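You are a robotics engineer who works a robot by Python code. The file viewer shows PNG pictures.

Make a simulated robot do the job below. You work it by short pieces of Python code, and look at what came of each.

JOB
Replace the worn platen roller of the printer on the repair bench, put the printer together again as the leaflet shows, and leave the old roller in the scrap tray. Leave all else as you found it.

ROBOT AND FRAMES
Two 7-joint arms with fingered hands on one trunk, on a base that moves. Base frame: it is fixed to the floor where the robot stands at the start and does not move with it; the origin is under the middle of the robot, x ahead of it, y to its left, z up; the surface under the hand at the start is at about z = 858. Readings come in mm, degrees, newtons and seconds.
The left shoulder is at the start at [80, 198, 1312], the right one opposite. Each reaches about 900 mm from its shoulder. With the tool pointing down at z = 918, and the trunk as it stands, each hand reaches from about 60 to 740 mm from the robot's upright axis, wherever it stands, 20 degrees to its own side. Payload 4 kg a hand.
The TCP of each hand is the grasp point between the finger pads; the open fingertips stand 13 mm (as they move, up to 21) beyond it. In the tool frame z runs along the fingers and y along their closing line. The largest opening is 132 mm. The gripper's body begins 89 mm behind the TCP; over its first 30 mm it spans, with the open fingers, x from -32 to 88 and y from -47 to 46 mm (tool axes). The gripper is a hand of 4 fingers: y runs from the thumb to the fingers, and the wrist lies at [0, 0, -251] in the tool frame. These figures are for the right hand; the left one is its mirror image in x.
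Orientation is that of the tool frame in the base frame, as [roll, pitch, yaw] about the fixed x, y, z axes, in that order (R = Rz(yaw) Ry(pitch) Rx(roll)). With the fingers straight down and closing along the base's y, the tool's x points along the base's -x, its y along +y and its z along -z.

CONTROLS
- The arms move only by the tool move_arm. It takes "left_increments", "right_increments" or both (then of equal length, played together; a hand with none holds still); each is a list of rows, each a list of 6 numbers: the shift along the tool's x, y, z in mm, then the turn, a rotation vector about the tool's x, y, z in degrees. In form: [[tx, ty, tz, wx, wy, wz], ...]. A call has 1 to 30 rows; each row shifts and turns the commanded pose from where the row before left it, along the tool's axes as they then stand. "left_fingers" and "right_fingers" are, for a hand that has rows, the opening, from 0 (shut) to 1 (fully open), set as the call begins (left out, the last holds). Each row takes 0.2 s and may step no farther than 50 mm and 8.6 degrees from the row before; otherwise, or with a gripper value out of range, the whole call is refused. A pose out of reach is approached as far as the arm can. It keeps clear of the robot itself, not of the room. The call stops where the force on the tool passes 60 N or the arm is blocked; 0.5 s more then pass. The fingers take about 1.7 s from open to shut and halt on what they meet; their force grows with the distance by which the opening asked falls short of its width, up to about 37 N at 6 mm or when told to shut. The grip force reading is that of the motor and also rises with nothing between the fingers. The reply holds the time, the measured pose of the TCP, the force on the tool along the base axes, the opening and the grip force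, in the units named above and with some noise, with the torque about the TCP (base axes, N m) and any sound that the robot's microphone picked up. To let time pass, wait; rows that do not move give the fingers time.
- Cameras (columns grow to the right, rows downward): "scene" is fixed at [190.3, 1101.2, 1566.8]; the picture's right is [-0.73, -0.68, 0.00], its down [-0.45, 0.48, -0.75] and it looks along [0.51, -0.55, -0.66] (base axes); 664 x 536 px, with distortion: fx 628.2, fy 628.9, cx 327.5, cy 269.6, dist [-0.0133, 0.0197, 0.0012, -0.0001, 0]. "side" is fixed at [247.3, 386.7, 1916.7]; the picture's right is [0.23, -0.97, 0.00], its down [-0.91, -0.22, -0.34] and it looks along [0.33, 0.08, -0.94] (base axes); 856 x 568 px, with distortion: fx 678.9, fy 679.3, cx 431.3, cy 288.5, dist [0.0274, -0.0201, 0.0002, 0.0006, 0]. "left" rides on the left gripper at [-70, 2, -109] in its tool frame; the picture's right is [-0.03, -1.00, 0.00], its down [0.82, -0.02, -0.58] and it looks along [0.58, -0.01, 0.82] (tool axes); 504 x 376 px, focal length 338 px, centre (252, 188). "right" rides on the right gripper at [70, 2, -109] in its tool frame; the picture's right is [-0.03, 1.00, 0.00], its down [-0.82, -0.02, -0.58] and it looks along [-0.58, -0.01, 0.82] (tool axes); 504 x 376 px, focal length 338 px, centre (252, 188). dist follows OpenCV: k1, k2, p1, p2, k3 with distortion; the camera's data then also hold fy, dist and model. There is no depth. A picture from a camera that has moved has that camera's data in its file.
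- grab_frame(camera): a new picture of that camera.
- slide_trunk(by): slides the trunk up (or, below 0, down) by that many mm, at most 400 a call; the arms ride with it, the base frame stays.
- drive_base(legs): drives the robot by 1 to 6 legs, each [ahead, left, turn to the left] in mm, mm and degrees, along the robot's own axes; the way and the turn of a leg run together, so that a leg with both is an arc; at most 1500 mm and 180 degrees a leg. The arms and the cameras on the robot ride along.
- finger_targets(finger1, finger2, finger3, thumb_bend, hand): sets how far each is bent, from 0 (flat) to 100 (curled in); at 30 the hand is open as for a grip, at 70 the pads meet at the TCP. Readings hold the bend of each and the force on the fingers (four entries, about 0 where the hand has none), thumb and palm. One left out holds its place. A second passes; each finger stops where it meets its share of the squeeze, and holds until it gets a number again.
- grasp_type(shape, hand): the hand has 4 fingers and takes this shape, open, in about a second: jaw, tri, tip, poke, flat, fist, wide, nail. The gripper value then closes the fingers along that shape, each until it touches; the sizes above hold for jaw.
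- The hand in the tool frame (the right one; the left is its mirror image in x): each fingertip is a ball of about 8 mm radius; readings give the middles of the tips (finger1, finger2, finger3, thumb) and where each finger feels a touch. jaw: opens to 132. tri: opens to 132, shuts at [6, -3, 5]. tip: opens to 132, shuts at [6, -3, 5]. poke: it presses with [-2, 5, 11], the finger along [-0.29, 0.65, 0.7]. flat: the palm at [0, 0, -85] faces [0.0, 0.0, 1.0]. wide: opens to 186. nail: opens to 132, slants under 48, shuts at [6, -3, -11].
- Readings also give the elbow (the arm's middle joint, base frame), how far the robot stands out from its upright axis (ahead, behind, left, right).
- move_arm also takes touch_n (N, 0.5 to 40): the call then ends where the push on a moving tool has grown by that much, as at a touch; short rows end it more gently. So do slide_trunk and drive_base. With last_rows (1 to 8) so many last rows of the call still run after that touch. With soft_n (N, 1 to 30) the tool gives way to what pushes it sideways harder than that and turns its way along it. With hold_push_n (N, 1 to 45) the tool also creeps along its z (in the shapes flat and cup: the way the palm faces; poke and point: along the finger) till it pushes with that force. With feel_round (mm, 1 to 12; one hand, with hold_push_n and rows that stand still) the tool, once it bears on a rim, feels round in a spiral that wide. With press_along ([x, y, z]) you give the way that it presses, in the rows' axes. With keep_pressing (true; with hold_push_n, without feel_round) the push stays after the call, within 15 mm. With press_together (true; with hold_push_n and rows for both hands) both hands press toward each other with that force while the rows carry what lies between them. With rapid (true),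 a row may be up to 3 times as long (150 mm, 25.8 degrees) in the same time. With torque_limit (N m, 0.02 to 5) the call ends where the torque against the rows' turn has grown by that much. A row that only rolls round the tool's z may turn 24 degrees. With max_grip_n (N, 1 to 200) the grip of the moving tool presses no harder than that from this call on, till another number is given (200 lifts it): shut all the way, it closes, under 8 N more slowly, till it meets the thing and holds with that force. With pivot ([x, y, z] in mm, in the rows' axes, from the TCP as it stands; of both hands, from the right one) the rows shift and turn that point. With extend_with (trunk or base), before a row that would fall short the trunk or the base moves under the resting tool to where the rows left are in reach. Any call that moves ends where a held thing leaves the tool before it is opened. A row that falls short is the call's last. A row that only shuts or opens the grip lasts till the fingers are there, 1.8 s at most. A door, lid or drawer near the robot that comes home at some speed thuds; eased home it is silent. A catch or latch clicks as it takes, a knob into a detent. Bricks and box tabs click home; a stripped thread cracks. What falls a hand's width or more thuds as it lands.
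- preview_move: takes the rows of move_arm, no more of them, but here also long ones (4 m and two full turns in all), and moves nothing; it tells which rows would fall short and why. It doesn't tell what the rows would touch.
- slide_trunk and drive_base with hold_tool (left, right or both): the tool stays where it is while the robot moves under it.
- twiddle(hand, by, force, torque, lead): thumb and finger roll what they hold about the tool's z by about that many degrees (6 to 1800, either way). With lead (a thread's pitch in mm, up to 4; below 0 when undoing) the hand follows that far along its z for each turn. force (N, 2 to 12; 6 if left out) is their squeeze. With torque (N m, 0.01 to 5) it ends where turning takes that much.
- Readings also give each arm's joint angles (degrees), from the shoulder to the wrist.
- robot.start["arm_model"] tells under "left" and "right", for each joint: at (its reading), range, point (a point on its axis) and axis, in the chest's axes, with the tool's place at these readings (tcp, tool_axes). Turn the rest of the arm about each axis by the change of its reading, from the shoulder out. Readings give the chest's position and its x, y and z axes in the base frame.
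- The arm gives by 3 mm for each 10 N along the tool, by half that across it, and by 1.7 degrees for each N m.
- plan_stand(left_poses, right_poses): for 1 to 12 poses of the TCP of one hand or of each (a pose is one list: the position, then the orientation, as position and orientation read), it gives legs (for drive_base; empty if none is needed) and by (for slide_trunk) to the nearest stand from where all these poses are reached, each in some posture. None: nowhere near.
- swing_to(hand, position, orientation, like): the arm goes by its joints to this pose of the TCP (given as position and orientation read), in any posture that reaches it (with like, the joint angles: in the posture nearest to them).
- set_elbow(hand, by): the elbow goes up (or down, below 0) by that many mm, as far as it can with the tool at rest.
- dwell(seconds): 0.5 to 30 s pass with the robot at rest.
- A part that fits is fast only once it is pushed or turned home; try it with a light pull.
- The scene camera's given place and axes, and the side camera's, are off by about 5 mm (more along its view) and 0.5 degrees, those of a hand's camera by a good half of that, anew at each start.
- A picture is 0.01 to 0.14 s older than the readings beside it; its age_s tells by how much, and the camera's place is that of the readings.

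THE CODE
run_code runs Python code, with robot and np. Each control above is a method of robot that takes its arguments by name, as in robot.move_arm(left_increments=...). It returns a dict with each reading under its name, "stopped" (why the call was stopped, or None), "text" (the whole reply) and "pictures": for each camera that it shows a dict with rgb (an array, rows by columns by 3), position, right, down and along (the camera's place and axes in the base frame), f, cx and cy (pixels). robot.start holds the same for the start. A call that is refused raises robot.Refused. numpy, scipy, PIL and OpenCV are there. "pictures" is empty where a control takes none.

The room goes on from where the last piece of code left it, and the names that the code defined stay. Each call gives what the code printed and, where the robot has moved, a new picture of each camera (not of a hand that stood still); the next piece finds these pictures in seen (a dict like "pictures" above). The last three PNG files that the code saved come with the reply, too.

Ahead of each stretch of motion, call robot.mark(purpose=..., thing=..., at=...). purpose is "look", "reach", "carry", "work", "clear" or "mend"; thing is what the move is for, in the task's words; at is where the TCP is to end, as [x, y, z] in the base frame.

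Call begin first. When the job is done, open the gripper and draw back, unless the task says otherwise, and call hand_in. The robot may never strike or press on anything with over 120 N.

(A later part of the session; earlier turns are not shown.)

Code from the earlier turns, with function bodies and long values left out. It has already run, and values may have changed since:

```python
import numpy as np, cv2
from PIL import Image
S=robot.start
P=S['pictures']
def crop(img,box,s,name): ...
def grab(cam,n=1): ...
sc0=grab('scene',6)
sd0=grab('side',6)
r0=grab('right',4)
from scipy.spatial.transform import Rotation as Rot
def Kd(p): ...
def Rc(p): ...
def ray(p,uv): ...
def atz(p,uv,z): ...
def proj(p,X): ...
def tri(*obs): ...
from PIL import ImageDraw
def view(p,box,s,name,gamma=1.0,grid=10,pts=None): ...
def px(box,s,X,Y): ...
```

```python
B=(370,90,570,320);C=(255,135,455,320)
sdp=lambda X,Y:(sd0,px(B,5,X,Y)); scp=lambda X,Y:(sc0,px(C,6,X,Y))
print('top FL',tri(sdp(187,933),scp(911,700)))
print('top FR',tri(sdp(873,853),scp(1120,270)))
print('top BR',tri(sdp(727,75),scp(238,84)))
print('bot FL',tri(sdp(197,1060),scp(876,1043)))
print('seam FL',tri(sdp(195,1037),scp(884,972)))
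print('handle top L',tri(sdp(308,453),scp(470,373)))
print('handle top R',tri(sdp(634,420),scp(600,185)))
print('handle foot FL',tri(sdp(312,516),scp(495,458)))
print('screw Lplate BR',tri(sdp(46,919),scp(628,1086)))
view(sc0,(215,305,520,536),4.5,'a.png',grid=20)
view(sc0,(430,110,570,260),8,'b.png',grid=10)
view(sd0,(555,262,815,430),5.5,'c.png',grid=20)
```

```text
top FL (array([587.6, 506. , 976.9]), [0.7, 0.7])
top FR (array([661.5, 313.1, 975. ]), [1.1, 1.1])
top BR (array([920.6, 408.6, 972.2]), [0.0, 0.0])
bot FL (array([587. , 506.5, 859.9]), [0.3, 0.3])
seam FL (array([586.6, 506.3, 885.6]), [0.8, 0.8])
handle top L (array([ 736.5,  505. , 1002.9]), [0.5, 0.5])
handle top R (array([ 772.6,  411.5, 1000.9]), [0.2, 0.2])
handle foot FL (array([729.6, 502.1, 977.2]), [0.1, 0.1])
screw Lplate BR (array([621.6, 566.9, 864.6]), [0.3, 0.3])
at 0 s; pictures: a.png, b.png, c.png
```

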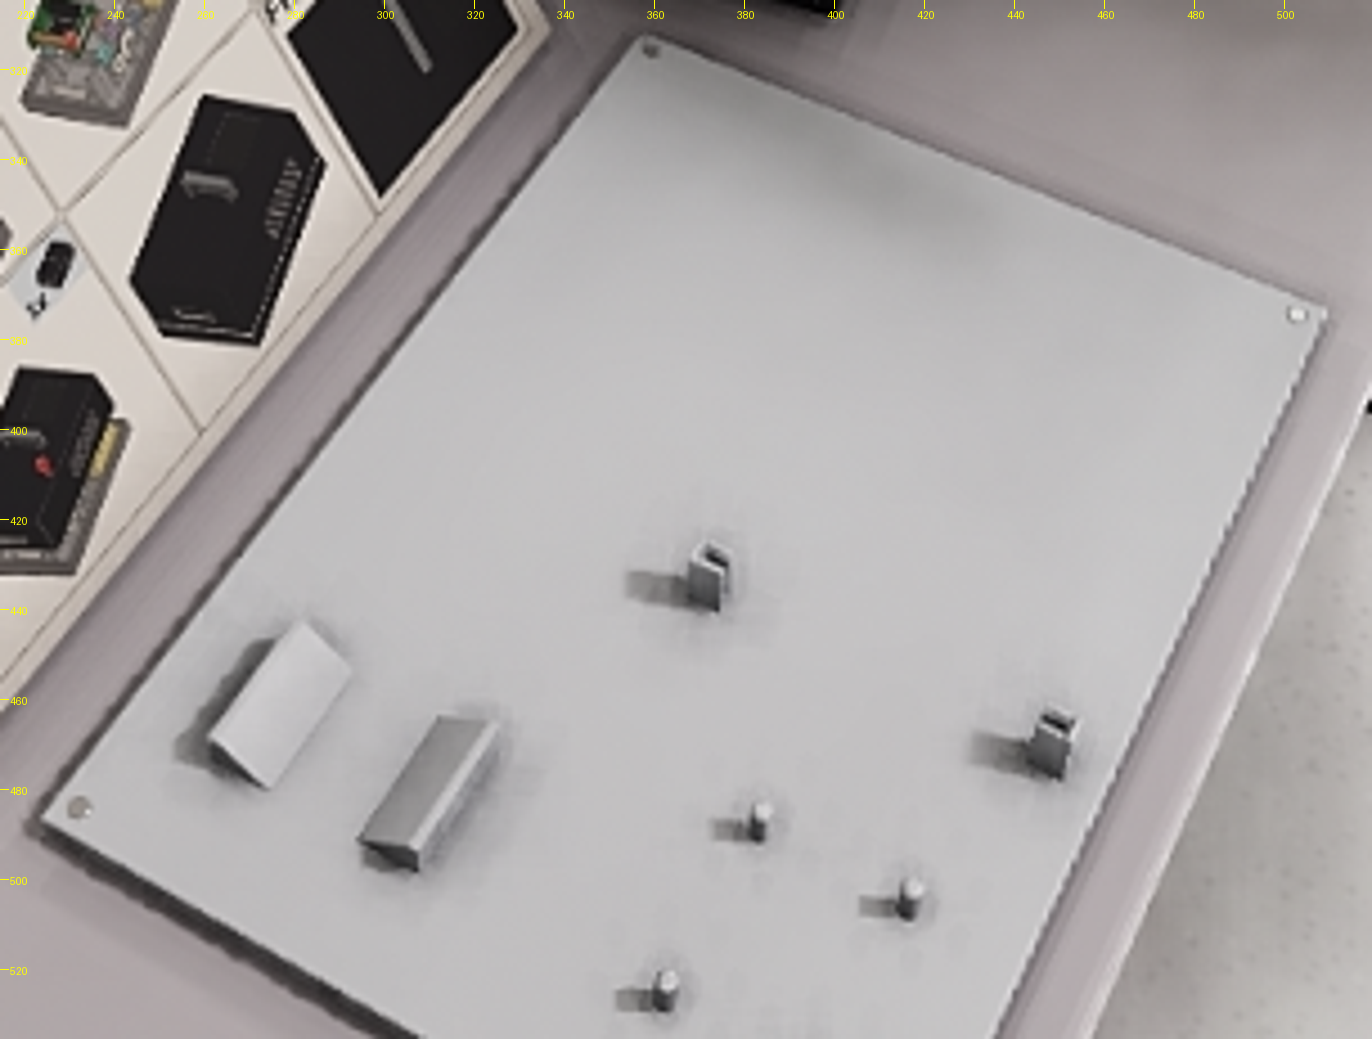

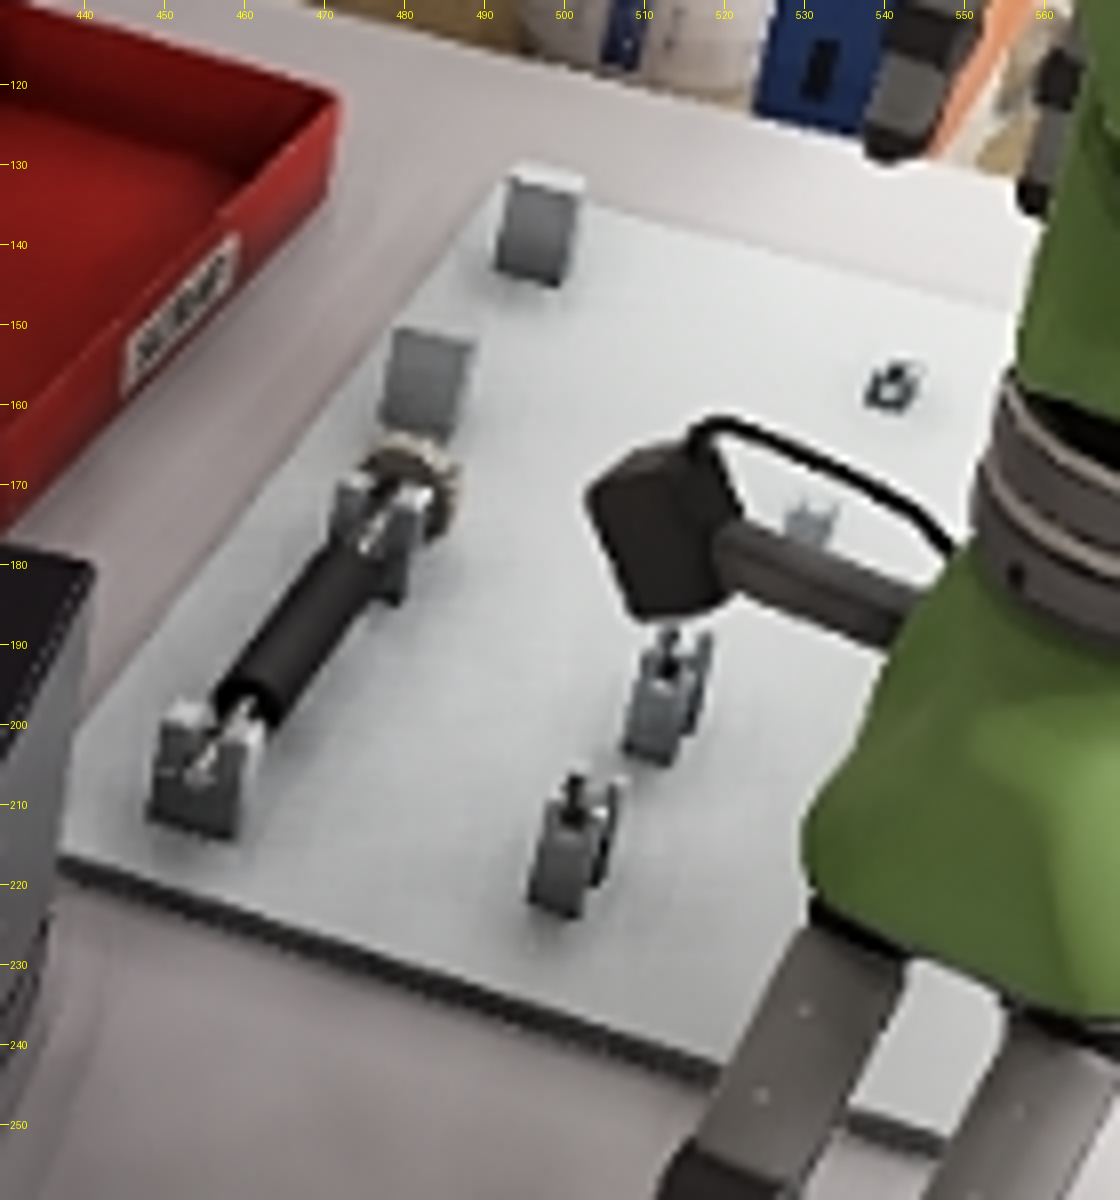

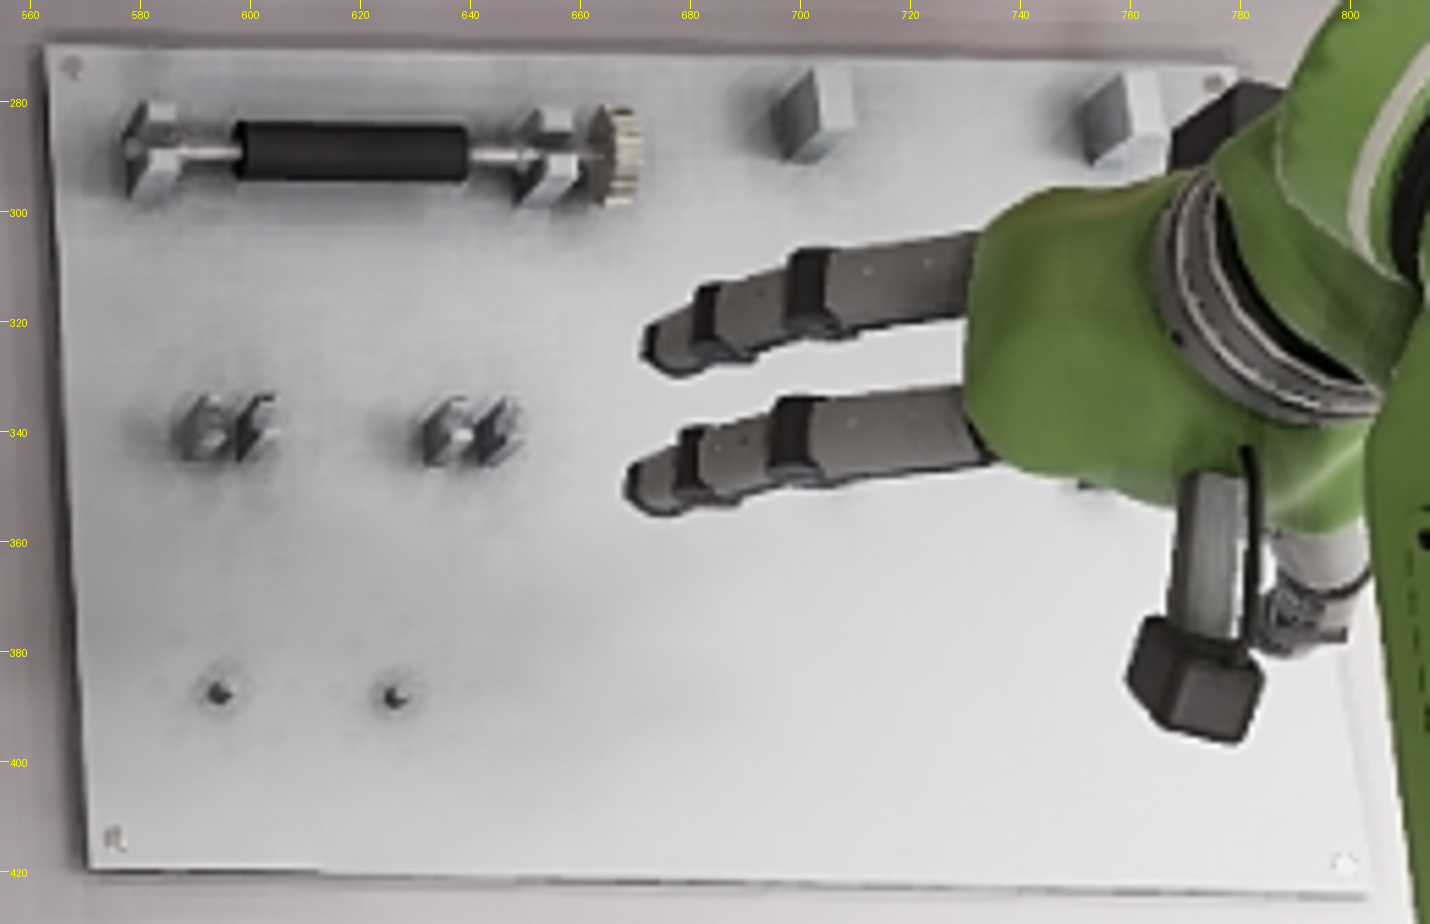

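```python
def ortho(p,z,c,yaw,wx,wy,s,name,gamma=1.0,grid=50,pts=None,ret=False):
    # top view; picture up = +u (yaw), picture left = +v
    cu,su=np.cos(np.radians(yaw)),np.sin(np.radians(yaw))
    H=int(wx*s);W=int(wy*s)
    u=(wx/2-(np.arange(H)+.5)/s)[:,None]*np.ones((1,W)); v=(wy/2-(np.arange(W)+.5)/s)[None,:]*np.ones((H,1))
    X=np.stack([c[0]+cu*u-su*v,c[1]+su*u+cu*v,z+0*u],-1).reshape(-1,3)
    cc=(X-p['position'])@Rc(p).T
    x=cc[:,0]/cc[:,2];y=cc[:,1]/cc[:,2];K,d=Kd(p);r2=x*x+y*y
    k=1+d[0]*r2+d[1]*r2*r2+d[4]*r2**3
    xd=x*k+2*d[2]*x*y+d[3]*(r2+2*x*x);yd=y*k+d[2]*(r2+2*y*y)+2*d[3]*x*y
    mx=(K[0,0]*xd+K[0,2]).reshape(H,W).astype(np.float32);my=(K[1,1]*yd+K[1,2]).reshape(H,W).astype(np.float32)
    a=cv2.remap(np.asarray(p['rgb']).astype(np.float32),mx,my,cv2.INTER_CUBIC)
    a=(np.clip(a/255,0,1)**gamma*255).astype(np.uint8)
    im=Image.fromarray(a);dr=ImageDraw.Draw(im)
    if grid:
        for g in np.arange(-(wx//2//grid)*grid,wx/2,grid):
            Y=(wx/2-g)*s;dr.line([(0,Y),(10,Y)],fill=(255,255,0));dr.text((12,Y-5),'%g'%g,fill=(255,255,0))
        for g in np.arange(-(wy//2//grid)*grid,wy/2,grid):
            Xx=(wy/2-g)*s;dr.line([(Xx,0),(Xx,10)],fill=(255,255,0));dr.text((Xx-8,12),'%g'%g,fill=(255,255,0))
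    if pts is not None:
        for q in np.atleast_2d(pts):
            dx,dy=q[0]-c[0],q[1]-c[1];uu=cu*dx+su*dy;vv=-su*dx+cu*dy
            Y=(wx/2-uu)*s;Xx=(wy/2-vv)*s
            dr.line([(Xx-6,Y),(Xx+6,Y)],fill=(0,255,0));dr.line([(Xx,Y-6),(Xx,Y+6)],fill=(0,255,0))
    if ret: return im
    im.save(name)
for n,uv in dict(LBL=(176,266),LBR=(384,270),LFL=(153,416),LFR=(378,420),RBL=(563,270),RBR=(780,274),RFL=(570,419),RFR=(803,424)).items():
    print(n,atz(sd0,uv,864).round(0))
for n,uv in dict(benchFL=(90,428),benchFR=(812,440),benchBR=(798,118),benchB=(520,116)).items():
    print(n,atz(sd0,uv,858).round(0))
ortho(sd0,862,(650,430),12.5,700,1300,1.15,'a.png')
```

```text
LBL [555. 898. 864.]
LBR [629. 560. 864.]
LFL [313. 843. 864.]
LFR [388. 505. 864.]
RBL [699. 270. 864.]
RBR [776. -78. 864.]
RFL [459. 218. 864.]
RFR [ 535. -127.  864.]
benchFL [274. 932. 858.]
benchFR [ 516. -145.  858.]
benchBR [1092.  -91.  858.]
benchB [980. 397. 858.]
at 0 s; pictures: a.png
```

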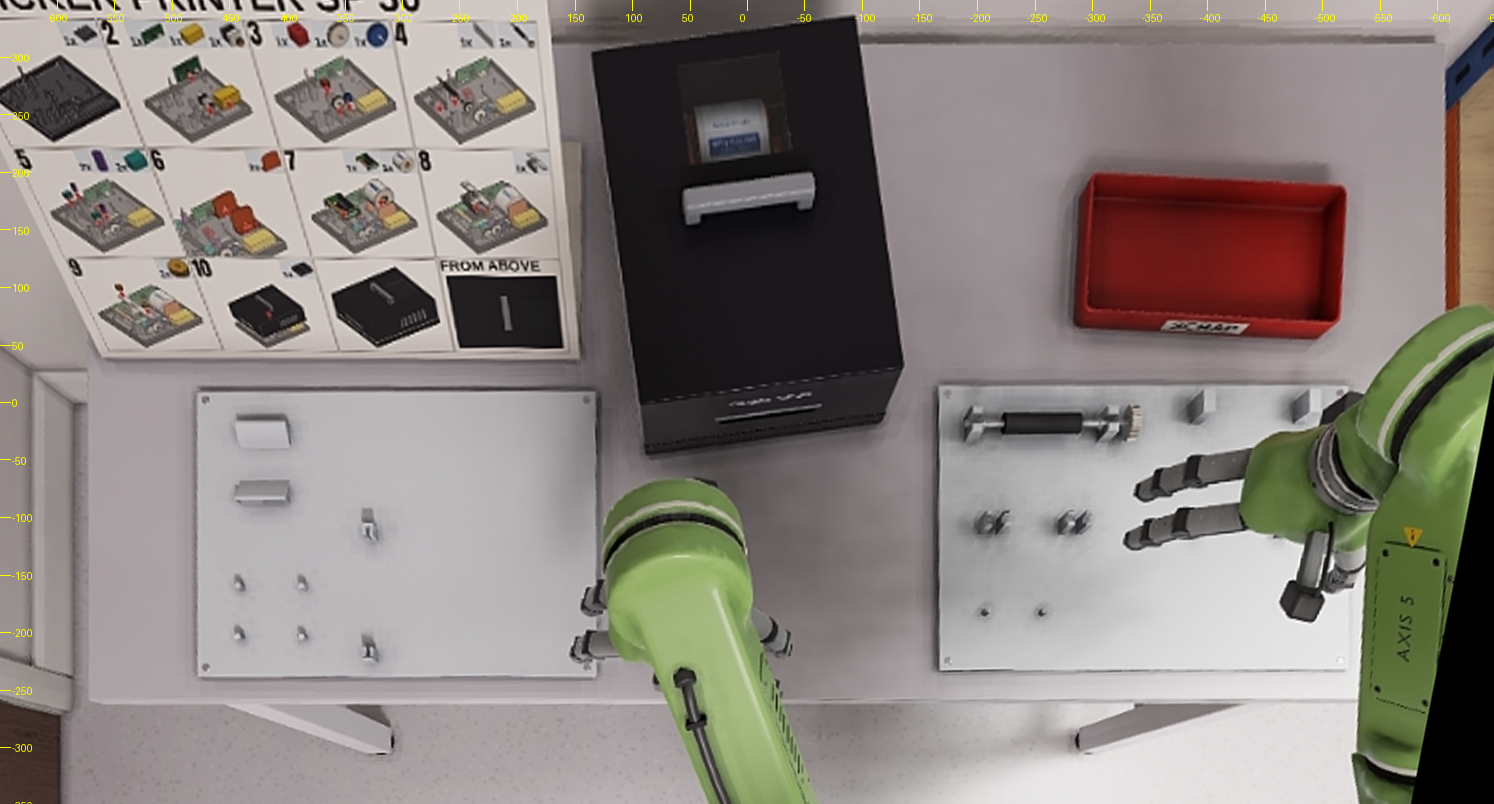

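```python
l0=grab('left',3)
BY=12.5;BO=np.array([650.,430.])
def uv2xy(u,v):
    c,s=np.cos(np.radians(BY)),np.sin(np.radians(BY)); return BO+np.array([c*u-s*v,s*u+c*v])
def xy2uv(p):
    c,s=np.cos(np.radians(BY)),np.sin(np.radians(BY)); d=np.array(p[:2])-BO; return np.array([c*d[0]+s*d[1],-s*d[0]+c*d[1]])
e,_=tri((l0,(365,105)),(sc0,(646,511)));print('estop',e,_)
for uv in [(313,150),(345,80),(400,72),(490,110),(345,172),(440,175)]: print(uv,atz(l0,uv,e[2]-15).round(0))
for uv in [(254,460),(658,465)]:
    X=atz(sd0,uv,10);print('foot',X.round(0),xy2uv(X).round(0))
for uv in [(230,270),(118,288)]:
    X=atz(l0,uv,0);print('foot l0',X.round(0),xy2uv(X).round(0))
view(l0,(0,0,504,376),2.5,'a.png',grid=50)
view(sc0,(464,236,664,536),3,'b.png',grid=50)
view(sd0,(100,400,856,568),2,'c.png',grid=50)
```

```text
estop [144.1 122.2 251.1] [0.7, 0.7]
(313, 150) [ -1. 239. 236.]
(345, 80) [204. 183. 236.]
(400, 72) [228.  48. 236.]
(490, 110) [ 133. -224.  236.]
(345, 172) [-75. 132. 236.]
(440, 175) [ -78. -161.  236.]
foot [318. 902.  10.] [-222.  532.]
foot [ 564. -170.   10.] [-214. -568.]
foot l0 [-798.  503.    0.] [-1398.   385.]
foot l0 [-947. 1072.    0.] [-1421.   972.]
at 0 s; pictures: a.png, b.png, c.png
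```

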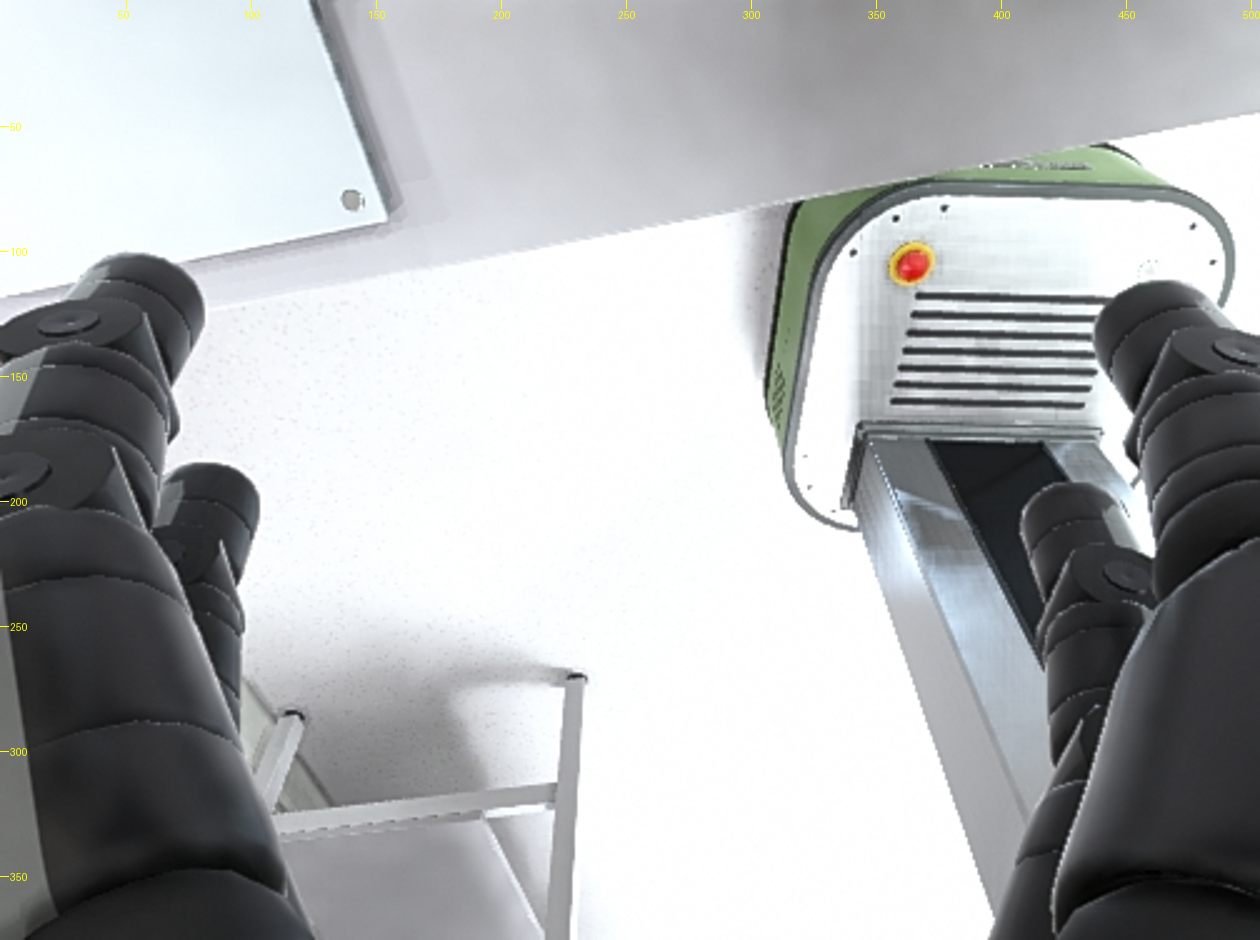

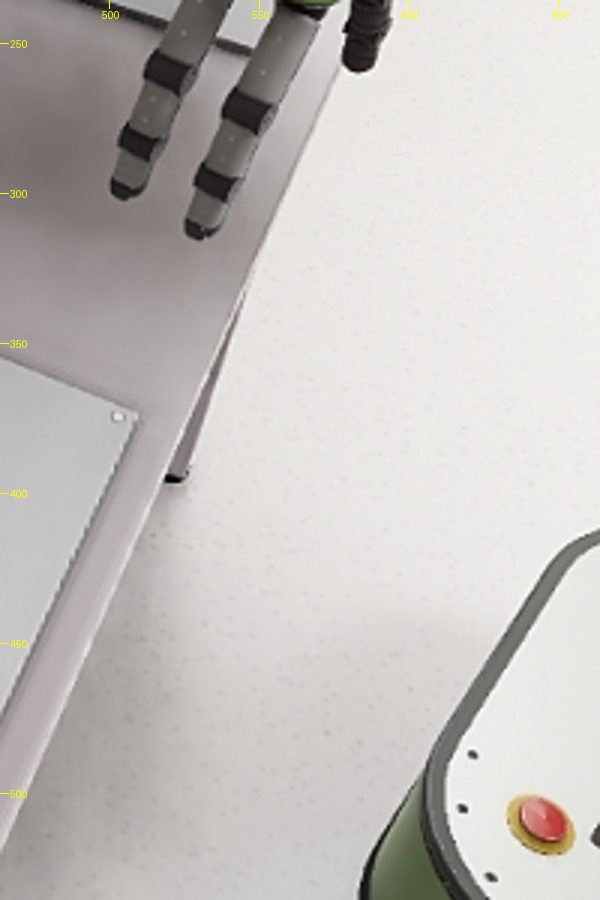

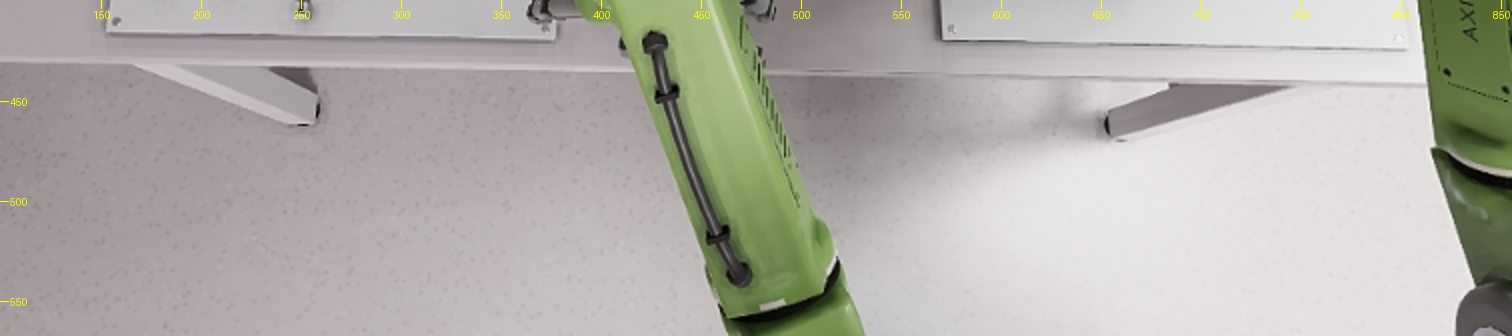

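```python
from scipy.optimize import least_squares
AM=S['arm_model']
def fk(h,q,links=False):
    m=AM[h];R=np.eye(3);t=np.zeros(3);pts=[]
    for i in range(7):
        a=np.array(m['axis'][i]);p=np.array(m['point'][i])
        pts.append(R@p+t)
        Ri=Rot.from_rotvec(a/np.linalg.norm(a)*np.radians(q[i]-m['at'][i])).as_matrix()
        t=R@(p-Ri@p)+t;R=R@Ri
    T=R@np.array(m['tcp'])+t;A=R@np.array(m['tool_axes']).T
    return (T,A,pts) if links else (T,A)
def Rdown(yaw): return Rot.from_euler('xyz',[180,0,180+yaw],degrees=True).as_matrix()
def ik(h,pos,R,stand,q0=None):
    x,y,hd,zc=stand
    Rb=Rot.from_euler('z',hd,degrees=True).as_matrix()
    pc=Rb.T@(np.array(pos)-np.array([x,y,zc]))-np.array([3.7,2.6,0]);Rt=Rb.T@R
    rg=np.array(AM[h]['range']);q0=np.array(AM[h]['at'] if q0 is None else q0,float)
    q0=np.clip(q0,rg[:,0]+.5,rg[:,1]-.5)
    def f(q):
        T,A=fk(h,q);return np.r_[T-pc,300*Rot.from_matrix(A@Rt.T).as_rotvec(),0.002*(q-rg.mean(1))]
    r=least_squares(f,q0,bounds=(rg[:,0],rg[:,1]))
    return r.x.round(0),round(float(np.linalg.norm(r.fun[:6])),1)
for su,sv in [(-500,-120),(-470,-120),(-500,-180)]:
  for zc in [1312,1380]:
    st=(*uv2xy(su,sv),12.5,zc);print('stand',su,sv,zc)
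    for n,h,u,v,z,yw in [('handle','left',108,5,992,-69.4),('handle up','left',108,5,1100,-69.4),('park','left',-105,270,970,-77.5),('nutL','right',70,65,945,20),('nutR','right',85,-60,945,20),('roller','right',20,-10,905,110),('roller','right',20,-10,905,-70),('tray','right',120,-400,880,102),('pins','right',-182,-207,875,12),('blocks','right',-5,-440,900,102),('near','right',-190,-400,875,102)]:
        print('  ',n,h,ik(h,[*uv2xy(u,v),z],Rdown(yw),st))
```

```text
stand -500 -120 1312
   handle left (array([ -8.,  27.,  40.,  51., 106., 164., 122.]), 0.0)
   handle up left (array([ -8.,  32.,  70.,  16., 106., 164., 122.]), 0.0)
   park left (array([ 31., -29.,  88.,  59., 106., 164.,  74.]), 0.0)
   nutL right (array([-38.,  60.,   5.,  32., 139., 121.,  79.]), 0.0)
   nutR right (array([-27.,  38.,  21.,  51., 124., 142.,  54.]), 0.0)
   roller right (array([-35.,  24.,  36.,  45., 130., 134., -23.]), 0.0)
   roller right (array([-35.,  34.,  11.,  66., 123., 145., 150.]), 0.0)
   tray right (array([  9.,  26.,  35.,  39., 136., 125., -52.]), 0.0)
   pins right (array([-25., -34.,  45., 107., 106., 164.,  41.]), 0.0)
   blocks right (array([ 17., -10.,  68.,  51., 126., 140., -70.]), 0.0)
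   near right (array([ 20., -54.,  69.,  94., 126., 140., -74.]), 0.0)
stand -500 -120 1380
   handle left (array([ -8.,  34.,  12.,  68., 117., 152., 133.]), 0.0)
   handle up left (array([ -8.,  26.,  55.,  37., 106., 164., 122.]), 0.0)
   park left (array([ 31., -17.,  55.,  80., 106., 164.,  74.]), 0.0)
   nutL right (array([-38.,  73., -12.,  19., 151.,  96.,  91.]), 0.2)
   nutR right (array([-27.,  38.,  16.,  47., 136., 125.,  65.]), 0.0)
   roller right (array([-35.,  26.,  25.,  45., 139., 120., -14.]), 0.0)
   roller right (array([-35.,  32.,  11.,  58., 136., 125., 164.]), 0.0)
   tray right (array([  9.,  30.,  23.,  38., 144., 111., -44.]), 0.0)
   pins right (array([-25., -26.,  26., 109., 126., 140.,  61.]), 0.0)
   blocks right (array([ 17.,  -5.,  49.,  59., 133., 130., -63.]), 0.0)
   near right (array([ 20., -43.,  49.,  97., 134., 129., -66.]), 0.0)
stand -470 -120 1312
   handle left (array([ -8.,  16.,  56.,  47., 106., 164., 122.]), 0.0)
   handle up left (array([ -8.,  23.,  83.,  12., 106., 164., 122.]), 0.0)
   park left (array([ 34., -37.,  91.,  64., 106., 164.,  72.]), 0.0)
   nutL right (array([-40.,  49.,  13.,  42., 132., 132.,  74.]), 0.0)
   nutR right (array([-28.,  30.,  27.,  57., 118., 151.,  49.]), 0.0)
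   roller right (array([-37.,  16.,  42.,  49., 127., 139., -24.]), 0.0)
   roller right (array([-37.,  29.,  11.,  74., 116., 153., 145.]), 0.0)
   tray right (array([  9.,  16.,  43.,  44., 133., 130., -56.]), 0.0)
   pins right (array([-28., -38.,  43., 113., 106., 164.,  44.]), 0.0)
   blocks right (array([ 18., -19.,  73.,  55., 125., 141., -72.]), 0.0)
   near right (array([ 23., -59.,  67., 101., 126., 139., -76.]), 0.0)
stand -470 -120 1380
   handle left (array([ -8.,  27.,  15.,  76., 106., 164., 122.]), 0.0)
   handle up left (array([ -8.,  16.,  69.,  33., 106., 164., 122.]), 0.0)
   park left (array([ 34., -24.,  59.,  83., 106., 164.,  72.]), 0.0)
   nutL right (array([-40.,  50.,   7.,  36., 142., 115.,  84.]), 0.0)
   nutR right (array([-28.,  30.,  20.,  55., 131., 132.,  62.]), 0.0)
   roller right (array([-37.,  19.,  30.,  51., 136., 125., -14.]), 0.0)
   roller right (array([-37.,  26.,  12.,  65., 133., 130., 162.]), 0.0)
   tray right (array([  9.,  20.,  30.,  45., 141., 116., -48.]), 0.0)
   pins right (array([-28., -30.,  24., 114., 127., 139.,  65.]), 0.0)
   blocks right (array([ 18., -13.,  53.,  64., 132., 131., -65.]), 0.0)
   near right (array([ 23., -48.,  47., 103., 134., 128., -68.]), 0.0)
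stand -500 -180 1312
   handle left (array([ -1.,  25.,  43.,  50., 106., 164., 115.]), 0.0)
   handle up left (array([ -1.,  30.,  72.,  16., 106., 164., 115.]), 0.0)
   park left (array([ 39., -17.,  81.,  55., 106., 164.,  67.]), 0.0)
   nutL right (array([-42.,  80., -12.,  19., 148., 102.,  93.]), 17.3)
   nutR right (array([-32.,  48.,  14.,  42., 132., 132.,  66.]), 0.0)
   roller right (array([-40.,  37.,  25.,  39., 135., 127., -13.]), 0.0)
   roller right (array([-40.,  43.,   9.,  53., 131., 133., 164.]), 0.0)
   tray right (array([  3.,  25.,  35.,  41., 135., 126., -47.]), 0.0)
   pins right (array([-36., -28.,  46., 101., 106., 164.,  52.]), 0.0)
   blocks right (array([  9., -14.,  69.,  54., 125., 141., -63.]), 0.0)
   near right (array([  6., -54.,  65.,  99., 124., 142., -61.]), 0.0)
stand -500 -180 1380
   handle left (array([ -1.,  33.,  13.,  69., 115., 154., 125.]), 0.0)
   handle up left (array([ -1.,  25.,  57.,  36., 106., 164., 115.]), 0.0)
   park left (array([ 39.,  -7.,  47.,  78., 106., 164.,  67.]), 0.0)
   nutL right (array([-42.,  74., -12.,  19., 153.,  92.,  97.]), 29.2)
   nutR right (array([-32.,  49.,   8.,  37., 142., 115.,  76.]), 0.0)
   roller right (array([-40.,  40.,  15.,  36., 144., 111.,  -4.]), 0.0)
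   roller right (array([-40.,  50., -12.,  57., 141., 118., 172.]), 4.7)
   tray right (array([  3.,  28.,  24.,  40., 143., 112., -39.]), 0.0)
   pins right (array([-36., -20.,  25., 105., 125., 141.,  71.]), 0.0)
   blocks right (array([  9.,  -8.,  49.,  63., 132., 131., -56.]), 0.0)
   near right (array([  6., -44.,  45., 102., 133., 130., -52.]), 0.0)
at 0 s; pictures: none, as the robot has not moved
```

```python
last=S
def show(r,hs=('left','right')):
    global last; last=r
    print('t',r['clock'],'stopped:',r['stopped'])
    for h in hs:
        if h+'_position' in r:
            print(' ',h,r[h+'_position'],r[h+'_orientation'],'F',r[h+'_wrist_force'],'M',r[h+'_moment'],'w',r[h+'_width'],'g',r[h+'_grip_force'],'ff',r[h+'_finger forces'],'q',r[h+'_joint angles'])
tgt=uv2xy(-480,-90);th=np.radians(12.5)
V=np.array([[np.sin(th),-(1-np.cos(th))],[1-np.cos(th),np.sin(th)]])/th
d=np.linalg.solve(V,tgt);print(tgt,d)
robot.mark(purpose='reach',thing='printer cover',at=[754,458,992])
r=robot.drive_base(legs=[[float(d[0]),float(d[1]),12.5]],hold_tool='right')
print(r['text']);show(r)
```

```text
[200.85748184 238.24234467] [226.04838184 215.38648388]
clock: 2.4
left_position: [439.1, 509.3, 996.4]
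left_orientation: [-179.8, -0.1, -176.8]
left_wrist_force: [-0.1, 0.0, -0.4]
left_moment: [0.0, 0.01, -0.01]
left_width: 131.9
left_grip_force: 0.0
left_shape: jaw
left_bend: [30.0, 30.0, 30.0, 30.0]
left_finger forces: [0.0, 0.1, 0.0, 0.0, 0.0, 0.0]
left_fingertips: [[-17.9, 74.8, 4.8], [18.0, 73.9, 4.9], [17.7, -73.8, 4.9], [-18.3, -73.8, 5.4]]
left_joint angles: [35.4, -21.2, 93.0, 46.3, 105.8, 164.0, 160.3]
left_elbow: [214.5, 329.1, 1136.7]
right_position: [570.0, 41.3, 1032.9]
right_orientation: [-179.8, -0.1, -179.8]
right_wrist_force: [-0.1, 0.2, -0.7]
right_moment: [0.0, -0.01, 0.02]
right_width: 131.8
right_grip_force: 0.0
right_shape: jaw
right_bend: [30.0, 30.0, 30.0, 30.0]
right_finger forces: [0.1, 0.0, 0.1, 0.0, 0.0, 0.0]
right_fingertips: [[17.5, 73.5, 4.5], [-17.7, 73.9, 5.2], [-17.9, -73.5, 5.1], [17.7, -74.1, 4.6]]
right_joint angles: [-19.5, -1.1, 88.5, 31.0, 104.5, 165.1, 37.2]
right_elbow: [304.6, -69.2, 1173.4]
trunk travel left (down, up): [-722.0, 118.0]
robot x, y, heading: [59.5, 59.5, 3.2]
stands out: [569.0, 275.0, 511.0, 283.0]
chest position: [62.4, 60.4, 1312.2]
chest axes: [[0.9984, 0.0567, -0.0022], [-0.0567, 0.9984, -0.0009], [0.0021, 0.001, 1.0]]
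cut short: leg 1
t 2.4 stopped: None
  left [439.1, 509.3, 996.4] [-179.8, -0.1, -176.8] F [-0.1, 0.0, -0.4] M [0.0, 0.01, -0.01] w 131.9 g 0.0 ff [0.0, 0.1, 0.0, 0.0, 0.0, 0.0] q [35.4, -21.2, 93.0, 46.3, 105.8, 164.0, 160.3]
  right [570.0, 41.3, 1032.9] [-179.8, -0.1, -179.8] F [-0.1, 0.2, -0.7] M [0.0, -0.01, 0.02] w 131.8 g 0.0 ff [0.1, 0.0, 0.1, 0.0, 0.0, 0.0] q [-19.5, -1.1, 88.5, 31.0, 104.5, 165.1, 37.2]
at 2 s; pictures: scene, left, side
```

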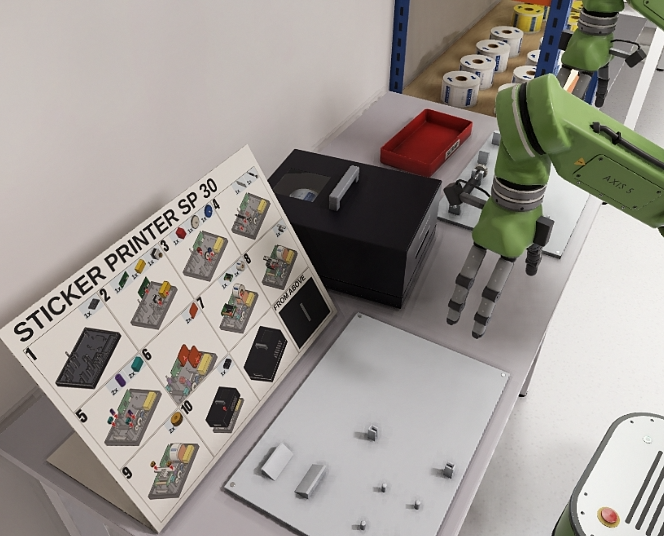

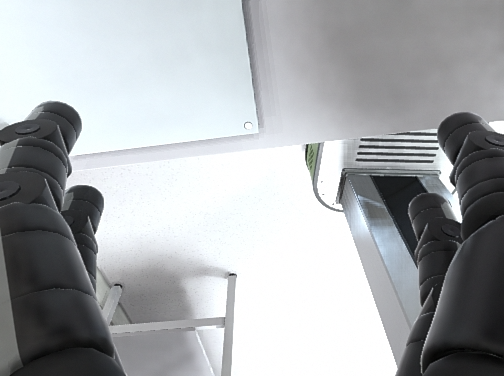

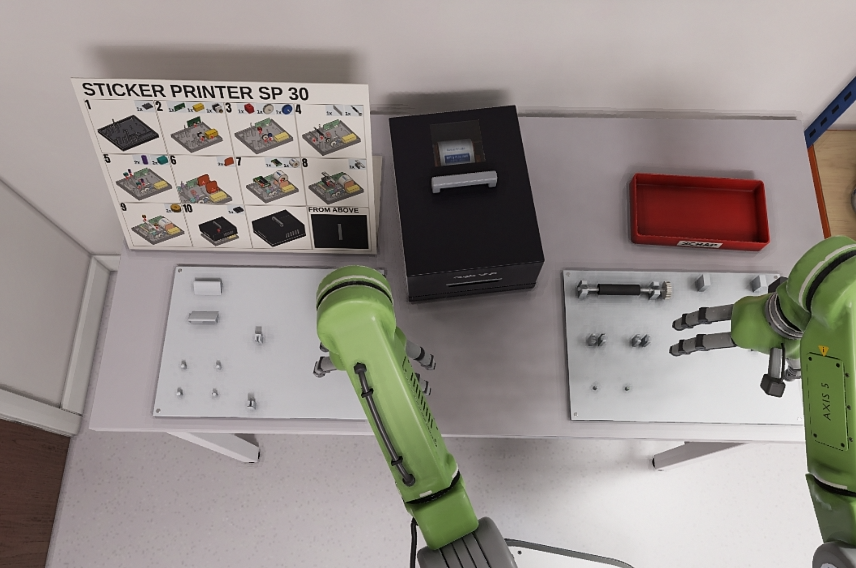

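```python
for su,sv in [(-480,-90),(-510,-90)]:
  for zc in [1350,1390,1425]:
    st=(*uv2xy(su,sv),12.5,zc);print('stand',su,sv,zc)
    for n,h,u,v,z,yw in [('hold','right',-162,-360,1033,0),('handle','left',108,5,992,-69.4),('handle up','left',108,5,1100,-69.4),('park up','left',-105,270,1080,-77.5),('nutL','right',70,65,945,20),('roller','right',20,-10,905,110),('tray','right',120,-400,880,102),('pins up','right',-182,-207,980,12),('near up','right',-110,-400,990,102)]:
        print('  ',n,h,ik(h,[*uv2xy(u,v),z],Rdown(yw),st))
```

```text
stand -480 -90 1350
   hold right (array([ 17., -66.,  95.,  91., 106., 164.,  11.]), 14.7)
   handle left (array([-12.,  26.,  28.,  64., 106., 164., 125.]), 0.0)
   handle up left (array([-12.,  23.,  70.,  25., 106., 164., 125.]), 0.0)
   park up left (array([ 29., -42.,  95.,  71., 106., 164.,  77.]), 47.8)
   nutL right (array([-37.,  45.,  13.,  43., 135., 126.,  75.]), 0.0)
   roller right (array([-33.,  15.,  37.,  52., 132., 132., -23.]), 0.0)
   tray right (array([ 12.,  23.,  32.,  42., 139., 120., -53.]), 0.0)
   pins up right (array([-20., -60.,  79.,  98., 106., 164.,  36.]), 0.0)
   near up right (array([ 21., -49.,  95.,  69., 117., 152., -84.]), 0.0)
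stand -480 -90 1390
   hold right (array([ 17., -60.,  87.,  91., 106., 164.,  11.]), 0.0)
   handle left (array([-12.,  31.,  12.,  72., 115., 154., 135.]), 0.0)
   handle up left (array([-12.,  21.,  59.,  38., 106., 164., 125.]), 0.0)
   park up left (array([ 29., -41.,  95.,  66., 106., 164.,  77.]), 18.4)
   nutL right (array([-37.,  46.,   9.,  39., 141., 116.,  81.]), 0.0)
   roller right (array([-33.,  16.,  31.,  52., 137., 124., -17.]), 0.0)
   tray right (array([ 12.,  26.,  25.,  41., 144., 111., -48.]), 0.0)
   pins up right (array([-20., -48.,  59., 106., 106., 164.,  36.]), 0.0)
   near up right (array([ 21., -46.,  85.,  72., 123., 144., -78.]), 0.0)
stand -480 -90 1425
   hold right (array([ 17., -51.,  71.,  97., 107., 162.,  13.]), 0.0)
   handle left (array([-12.,  28.,  13.,  68., 125., 141., 145.]), 0.0)
   handle up left (array([-12.,  22.,  46.,  50., 106., 164., 125.]), 0.0)
   park up left (array([ 29., -39.,  91.,  66., 106., 164.,  77.]), 0.0)
   nutL right (array([-37.,  49.,   5.,  34., 146., 106.,  86.]), 0.0)
   roller right (array([-33.,  18.,  25.,  50., 142., 116., -13.]), 0.0)
   tray right (array([ 12.,  29.,  19.,  37., 148., 103., -44.]), 0.0)
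   pins up right (array([-20., -37.,  40., 114., 109., 160.,  40.]), 0.0)
   near up right (array([ 21., -41.,  73.,  77., 125., 141., -75.]), 0.0)
stand -510 -90 1350
   hold right (array([ 15., -59.,  95.,  84., 106., 164.,  13.]), 17.1)
   handle left (array([-11.,  39.,  10.,  67., 111., 158., 130.]), 0.0)
   handle up left (array([-11.,  33.,  55.,  30., 106., 164., 125.]), 0.0)
   park up left (array([ 26., -32.,  95.,  59., 106., 164.,  79.]), 41.5)
   nutL right (array([-35.,  56.,   5.,  33., 141., 116.,  79.]), 0.0)
   roller right (array([-32.,  22.,  32.,  47., 134., 128., -22.]), 0.0)
   tray right (array([ 12.,  34.,  24.,  36., 142., 114., -49.]), 0.0)
   pins up right (array([-18., -54.,  82.,  90., 106., 164.,  34.]), 0.0)
   near up right (array([ 20., -42.,  95.,  60., 118., 150., -81.]), 0.0)
stand -510 -90 1390
   hold right (array([ 15., -53.,  88.,  83., 106., 164.,  13.]), 0.0)
   handle left (array([-11.,  36.,  12.,  63., 124., 143., 143.]), 0.0)
   handle up left (array([-11.,  32.,  43.,  43., 106., 164., 125.]), 0.0)
   park up left (array([ 26., -32.,  95.,  56., 106., 164.,  79.]), 11.9)
   nutL right (array([-35.,  60.,  -1.,  27., 147., 104.,  85.]), 0.0)
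   roller right (array([-32.,  24.,  26.,  47., 140., 119., -16.]), 0.0)
   tray right (array([ 12.,  37.,  16.,  33., 147., 105., -44.]), 0.0)
   pins up right (array([-18., -43.,  62.,  99., 106., 164.,  34.]), 0.0)
   near up right (array([ 20., -38.,  84.,  65., 123., 144., -76.]), 0.0)
stand -510 -90 1425
   hold right (array([ 15., -45.,  73.,  90., 107., 163.,  14.]), 0.0)
   handle left (array([-11.,  35.,  11.,  59., 131., 133., 150.]), 0.0)
   handle up left (array([-11.,  35.,  27.,  57., 106., 164., 125.]), 0.0)
   park up left (array([ 26., -30.,  87.,  61., 106., 164.,  79.]), 0.0)
   nutL right (array([-35.,  69., -12.,  19., 153.,  90.,  91.]), 4.1)
   roller right (array([-32.,  26.,  21.,  44., 144., 111., -12.]), 0.0)
   tray right (array([ 12.,  43.,   8.,  28., 152.,  94., -40.]), 0.0)
   pins up right (array([-18., -33.,  42., 108., 109., 160.,  37.]), 0.0)
   near up right (array([ 20., -34.,  72.,  71., 126., 140., -73.]), 0.0)
at 2 s; pictures: none, as the robot has not moved
```

```python
def leg_to(r,xy,hd):
    x,y,h=r['robot x, y, heading'];th=np.radians(hd-h);c,s=np.cos(np.radians(h)),np.sin(np.radians(h))
    D=np.array([[c,s],[-s,c]])@(np.array(xy)-[x,y])
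    V=np.eye(2) if abs(th)<1e-6 else np.array([[np.sin(th),-(1-np.cos(th))],[1-np.cos(th),np.sin(th)]])/th
    d=np.linalg.solve(V,D);return [float(d[0]),float(d[1]),float(hd-h)]
r=robot.slide_trunk(by=100,hold_tool='right');show(r)
r=robot.drive_base(legs=[leg_to(r,uv2xy(-480,-90),12.5)],hold_tool='right')
show(r);print(r['text'][-330:])
```

```text
t 5.1 stopped: None
  left [439.0, 509.9, 1095.1] [-179.8, -0.2, -176.7] F [0.1, 0.0, -0.1] M [0.0, -0.03, 0.0] w 131.9 g 0.1 ff [0.0, 0.0, 0.0, 0.0, 0.0, 0.0] q [35.4, -21.4, 96.2, 43.1, 106.3, 163.3, 160.9]
  right [570.2, 41.5, 1032.5] [-179.8, -0.1, -179.8] F [-0.4, 0.0, -0.1] M [0.01, 0.05, -0.01] w 131.8 g 0.1 ff [0.0, 0.1, 0.0, 0.0, 0.0, 0.1] q [-19.5, -3.2, 68.2, 48.3, 118.4, 149.5, 51.1]
t 8.9 stopped: None
  left [485.9, 665.6, 1095.9] [-179.9, -0.1, -170.4] F [-1.5, 0.2, 1.2] M [0.02, -0.04, 0.03] w 131.9 g 0.1 ff [0.1, 0.0, 0.0, 0.0, 0.1, 0.0] q [35.4, -21.0, 95.7, 43.2, 106.4, 163.3, 161.0]
  right [568.0, 39.2, 1034.1] [-179.8, -0.2, -179.9] F [0.3, -0.4, 0.1] M [0.01, 0.0, -0.01] w 131.8 g 0.0 ff [0.1, 0.0, 0.0, 0.0, 0.1, 0.0] q [0.9, -48.7, 89.7, 74.0, 114.2, 154.4, 32.8]
, 114.2, 154.4, 32.8]
right_elbow: [279.0, -1.4, 1189.0]
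trunk travel left (down, up): [-813.0, 27.0]
robot x, y, heading: [160.9, 177.3, 9.5]
stands out: [500.0, 275.0, 511.0, 289.0]
chest position: [159.9, 177.3, 1402.7]
chest axes: [[0.9864, 0.1645, -0.0007], [-0.1645, 0.9864, -0.0002], [0.0006, 0.0003, 1.0]]
cut short: leg 1
at 9 s; pictures: scene, left, side
```

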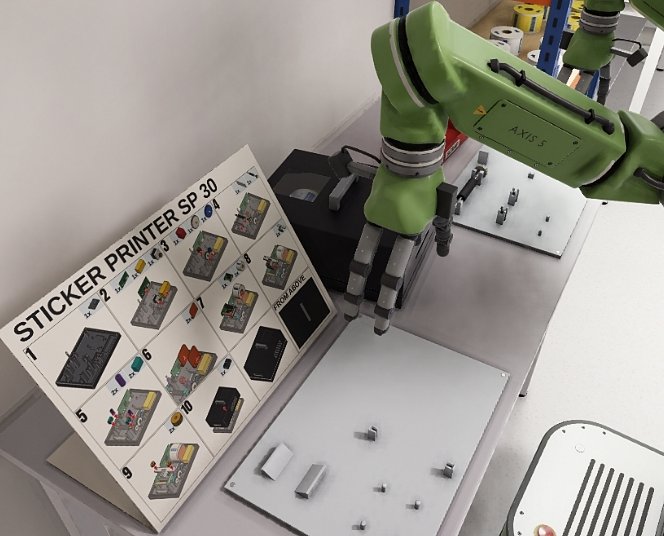

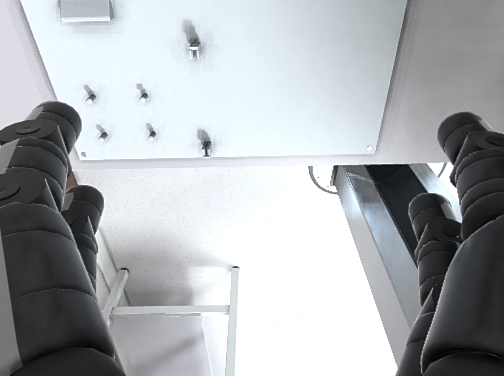

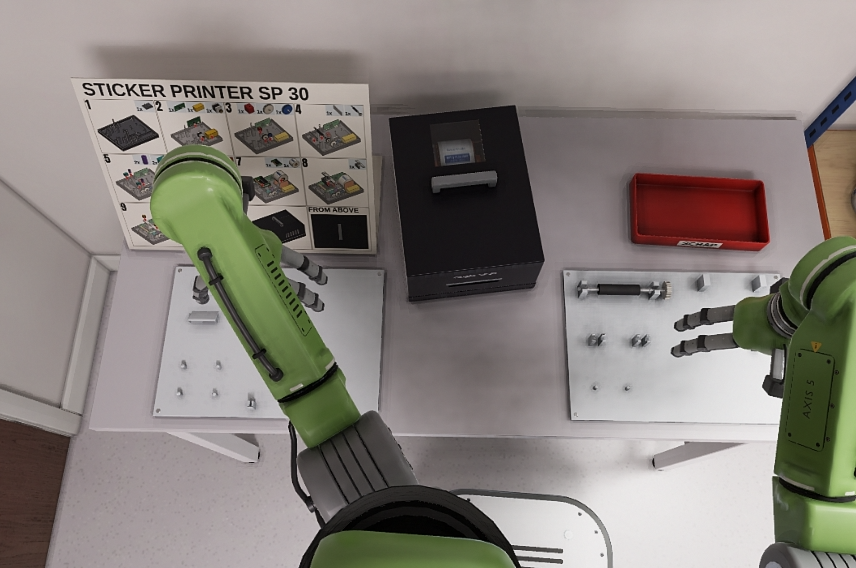

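```python
for a,b in [((369,85),(247,145)),((377,254),(338,312))]:
    X,e=tri((sd0,a),(sc0,b));print('leaflet',X,e,xy2uv(X))
r=robot.drive_base(legs=[leg_to(r,uv2xy(-480,-90),12.5)])
show(r);print(r['text'][-330:])
```

```text
leaflet [ 803.5  611.  1112.9] [0.3, 0.3] [189.03700722 143.48609655]
leaflet [655.7 579.4 858.7] [0.6, 0.6] [ 37.90096556 144.62491766]
t 10.6 stopped: None
  left [502.9, 747.4, 1091.8] [-179.7, -0.3, -167.5] F [0.4, 0.2, -0.1] M [-0.06, 0.02, -0.01] w 131.9 g 0.2 ff [0.0, 0.0, 0.1, 0.0, 0.1, 0.0] q [35.4, -20.9, 95.7, 43.1, 106.4, 163.3, 161.0]
  right [618.3, 127.5, 1033.5] [-179.6, -0.6, -176.9] F [0.5, 0.2, 0.2] M [-0.01, -0.02, -0.01] w 131.8 g 0.0 ff [0.0, 0.0, 0.0, 0.1, 0.0, 0.0] q [0.8, -48.7, 89.7, 73.9, 114.2, 154.4, 32.8]
48.7, 89.7, 73.9, 114.2, 154.4, 32.8]
right_elbow: [330.9, 67.7, 1190.1]
trunk travel left (down, up): [-813.0, 27.0]
robot x, y, heading: [200.0, 239.6, 12.3]
stands out: [504.0, 275.0, 515.0, 285.0]
chest position: [202.4, 245.1, 1403.4]
chest axes: [[0.9763, 0.2165, -0.0045], [-0.2165, 0.9763, -0.0038], [0.0036, 0.0047, 1.0]]
at 11 s; pictures: scene, right, left, side
```

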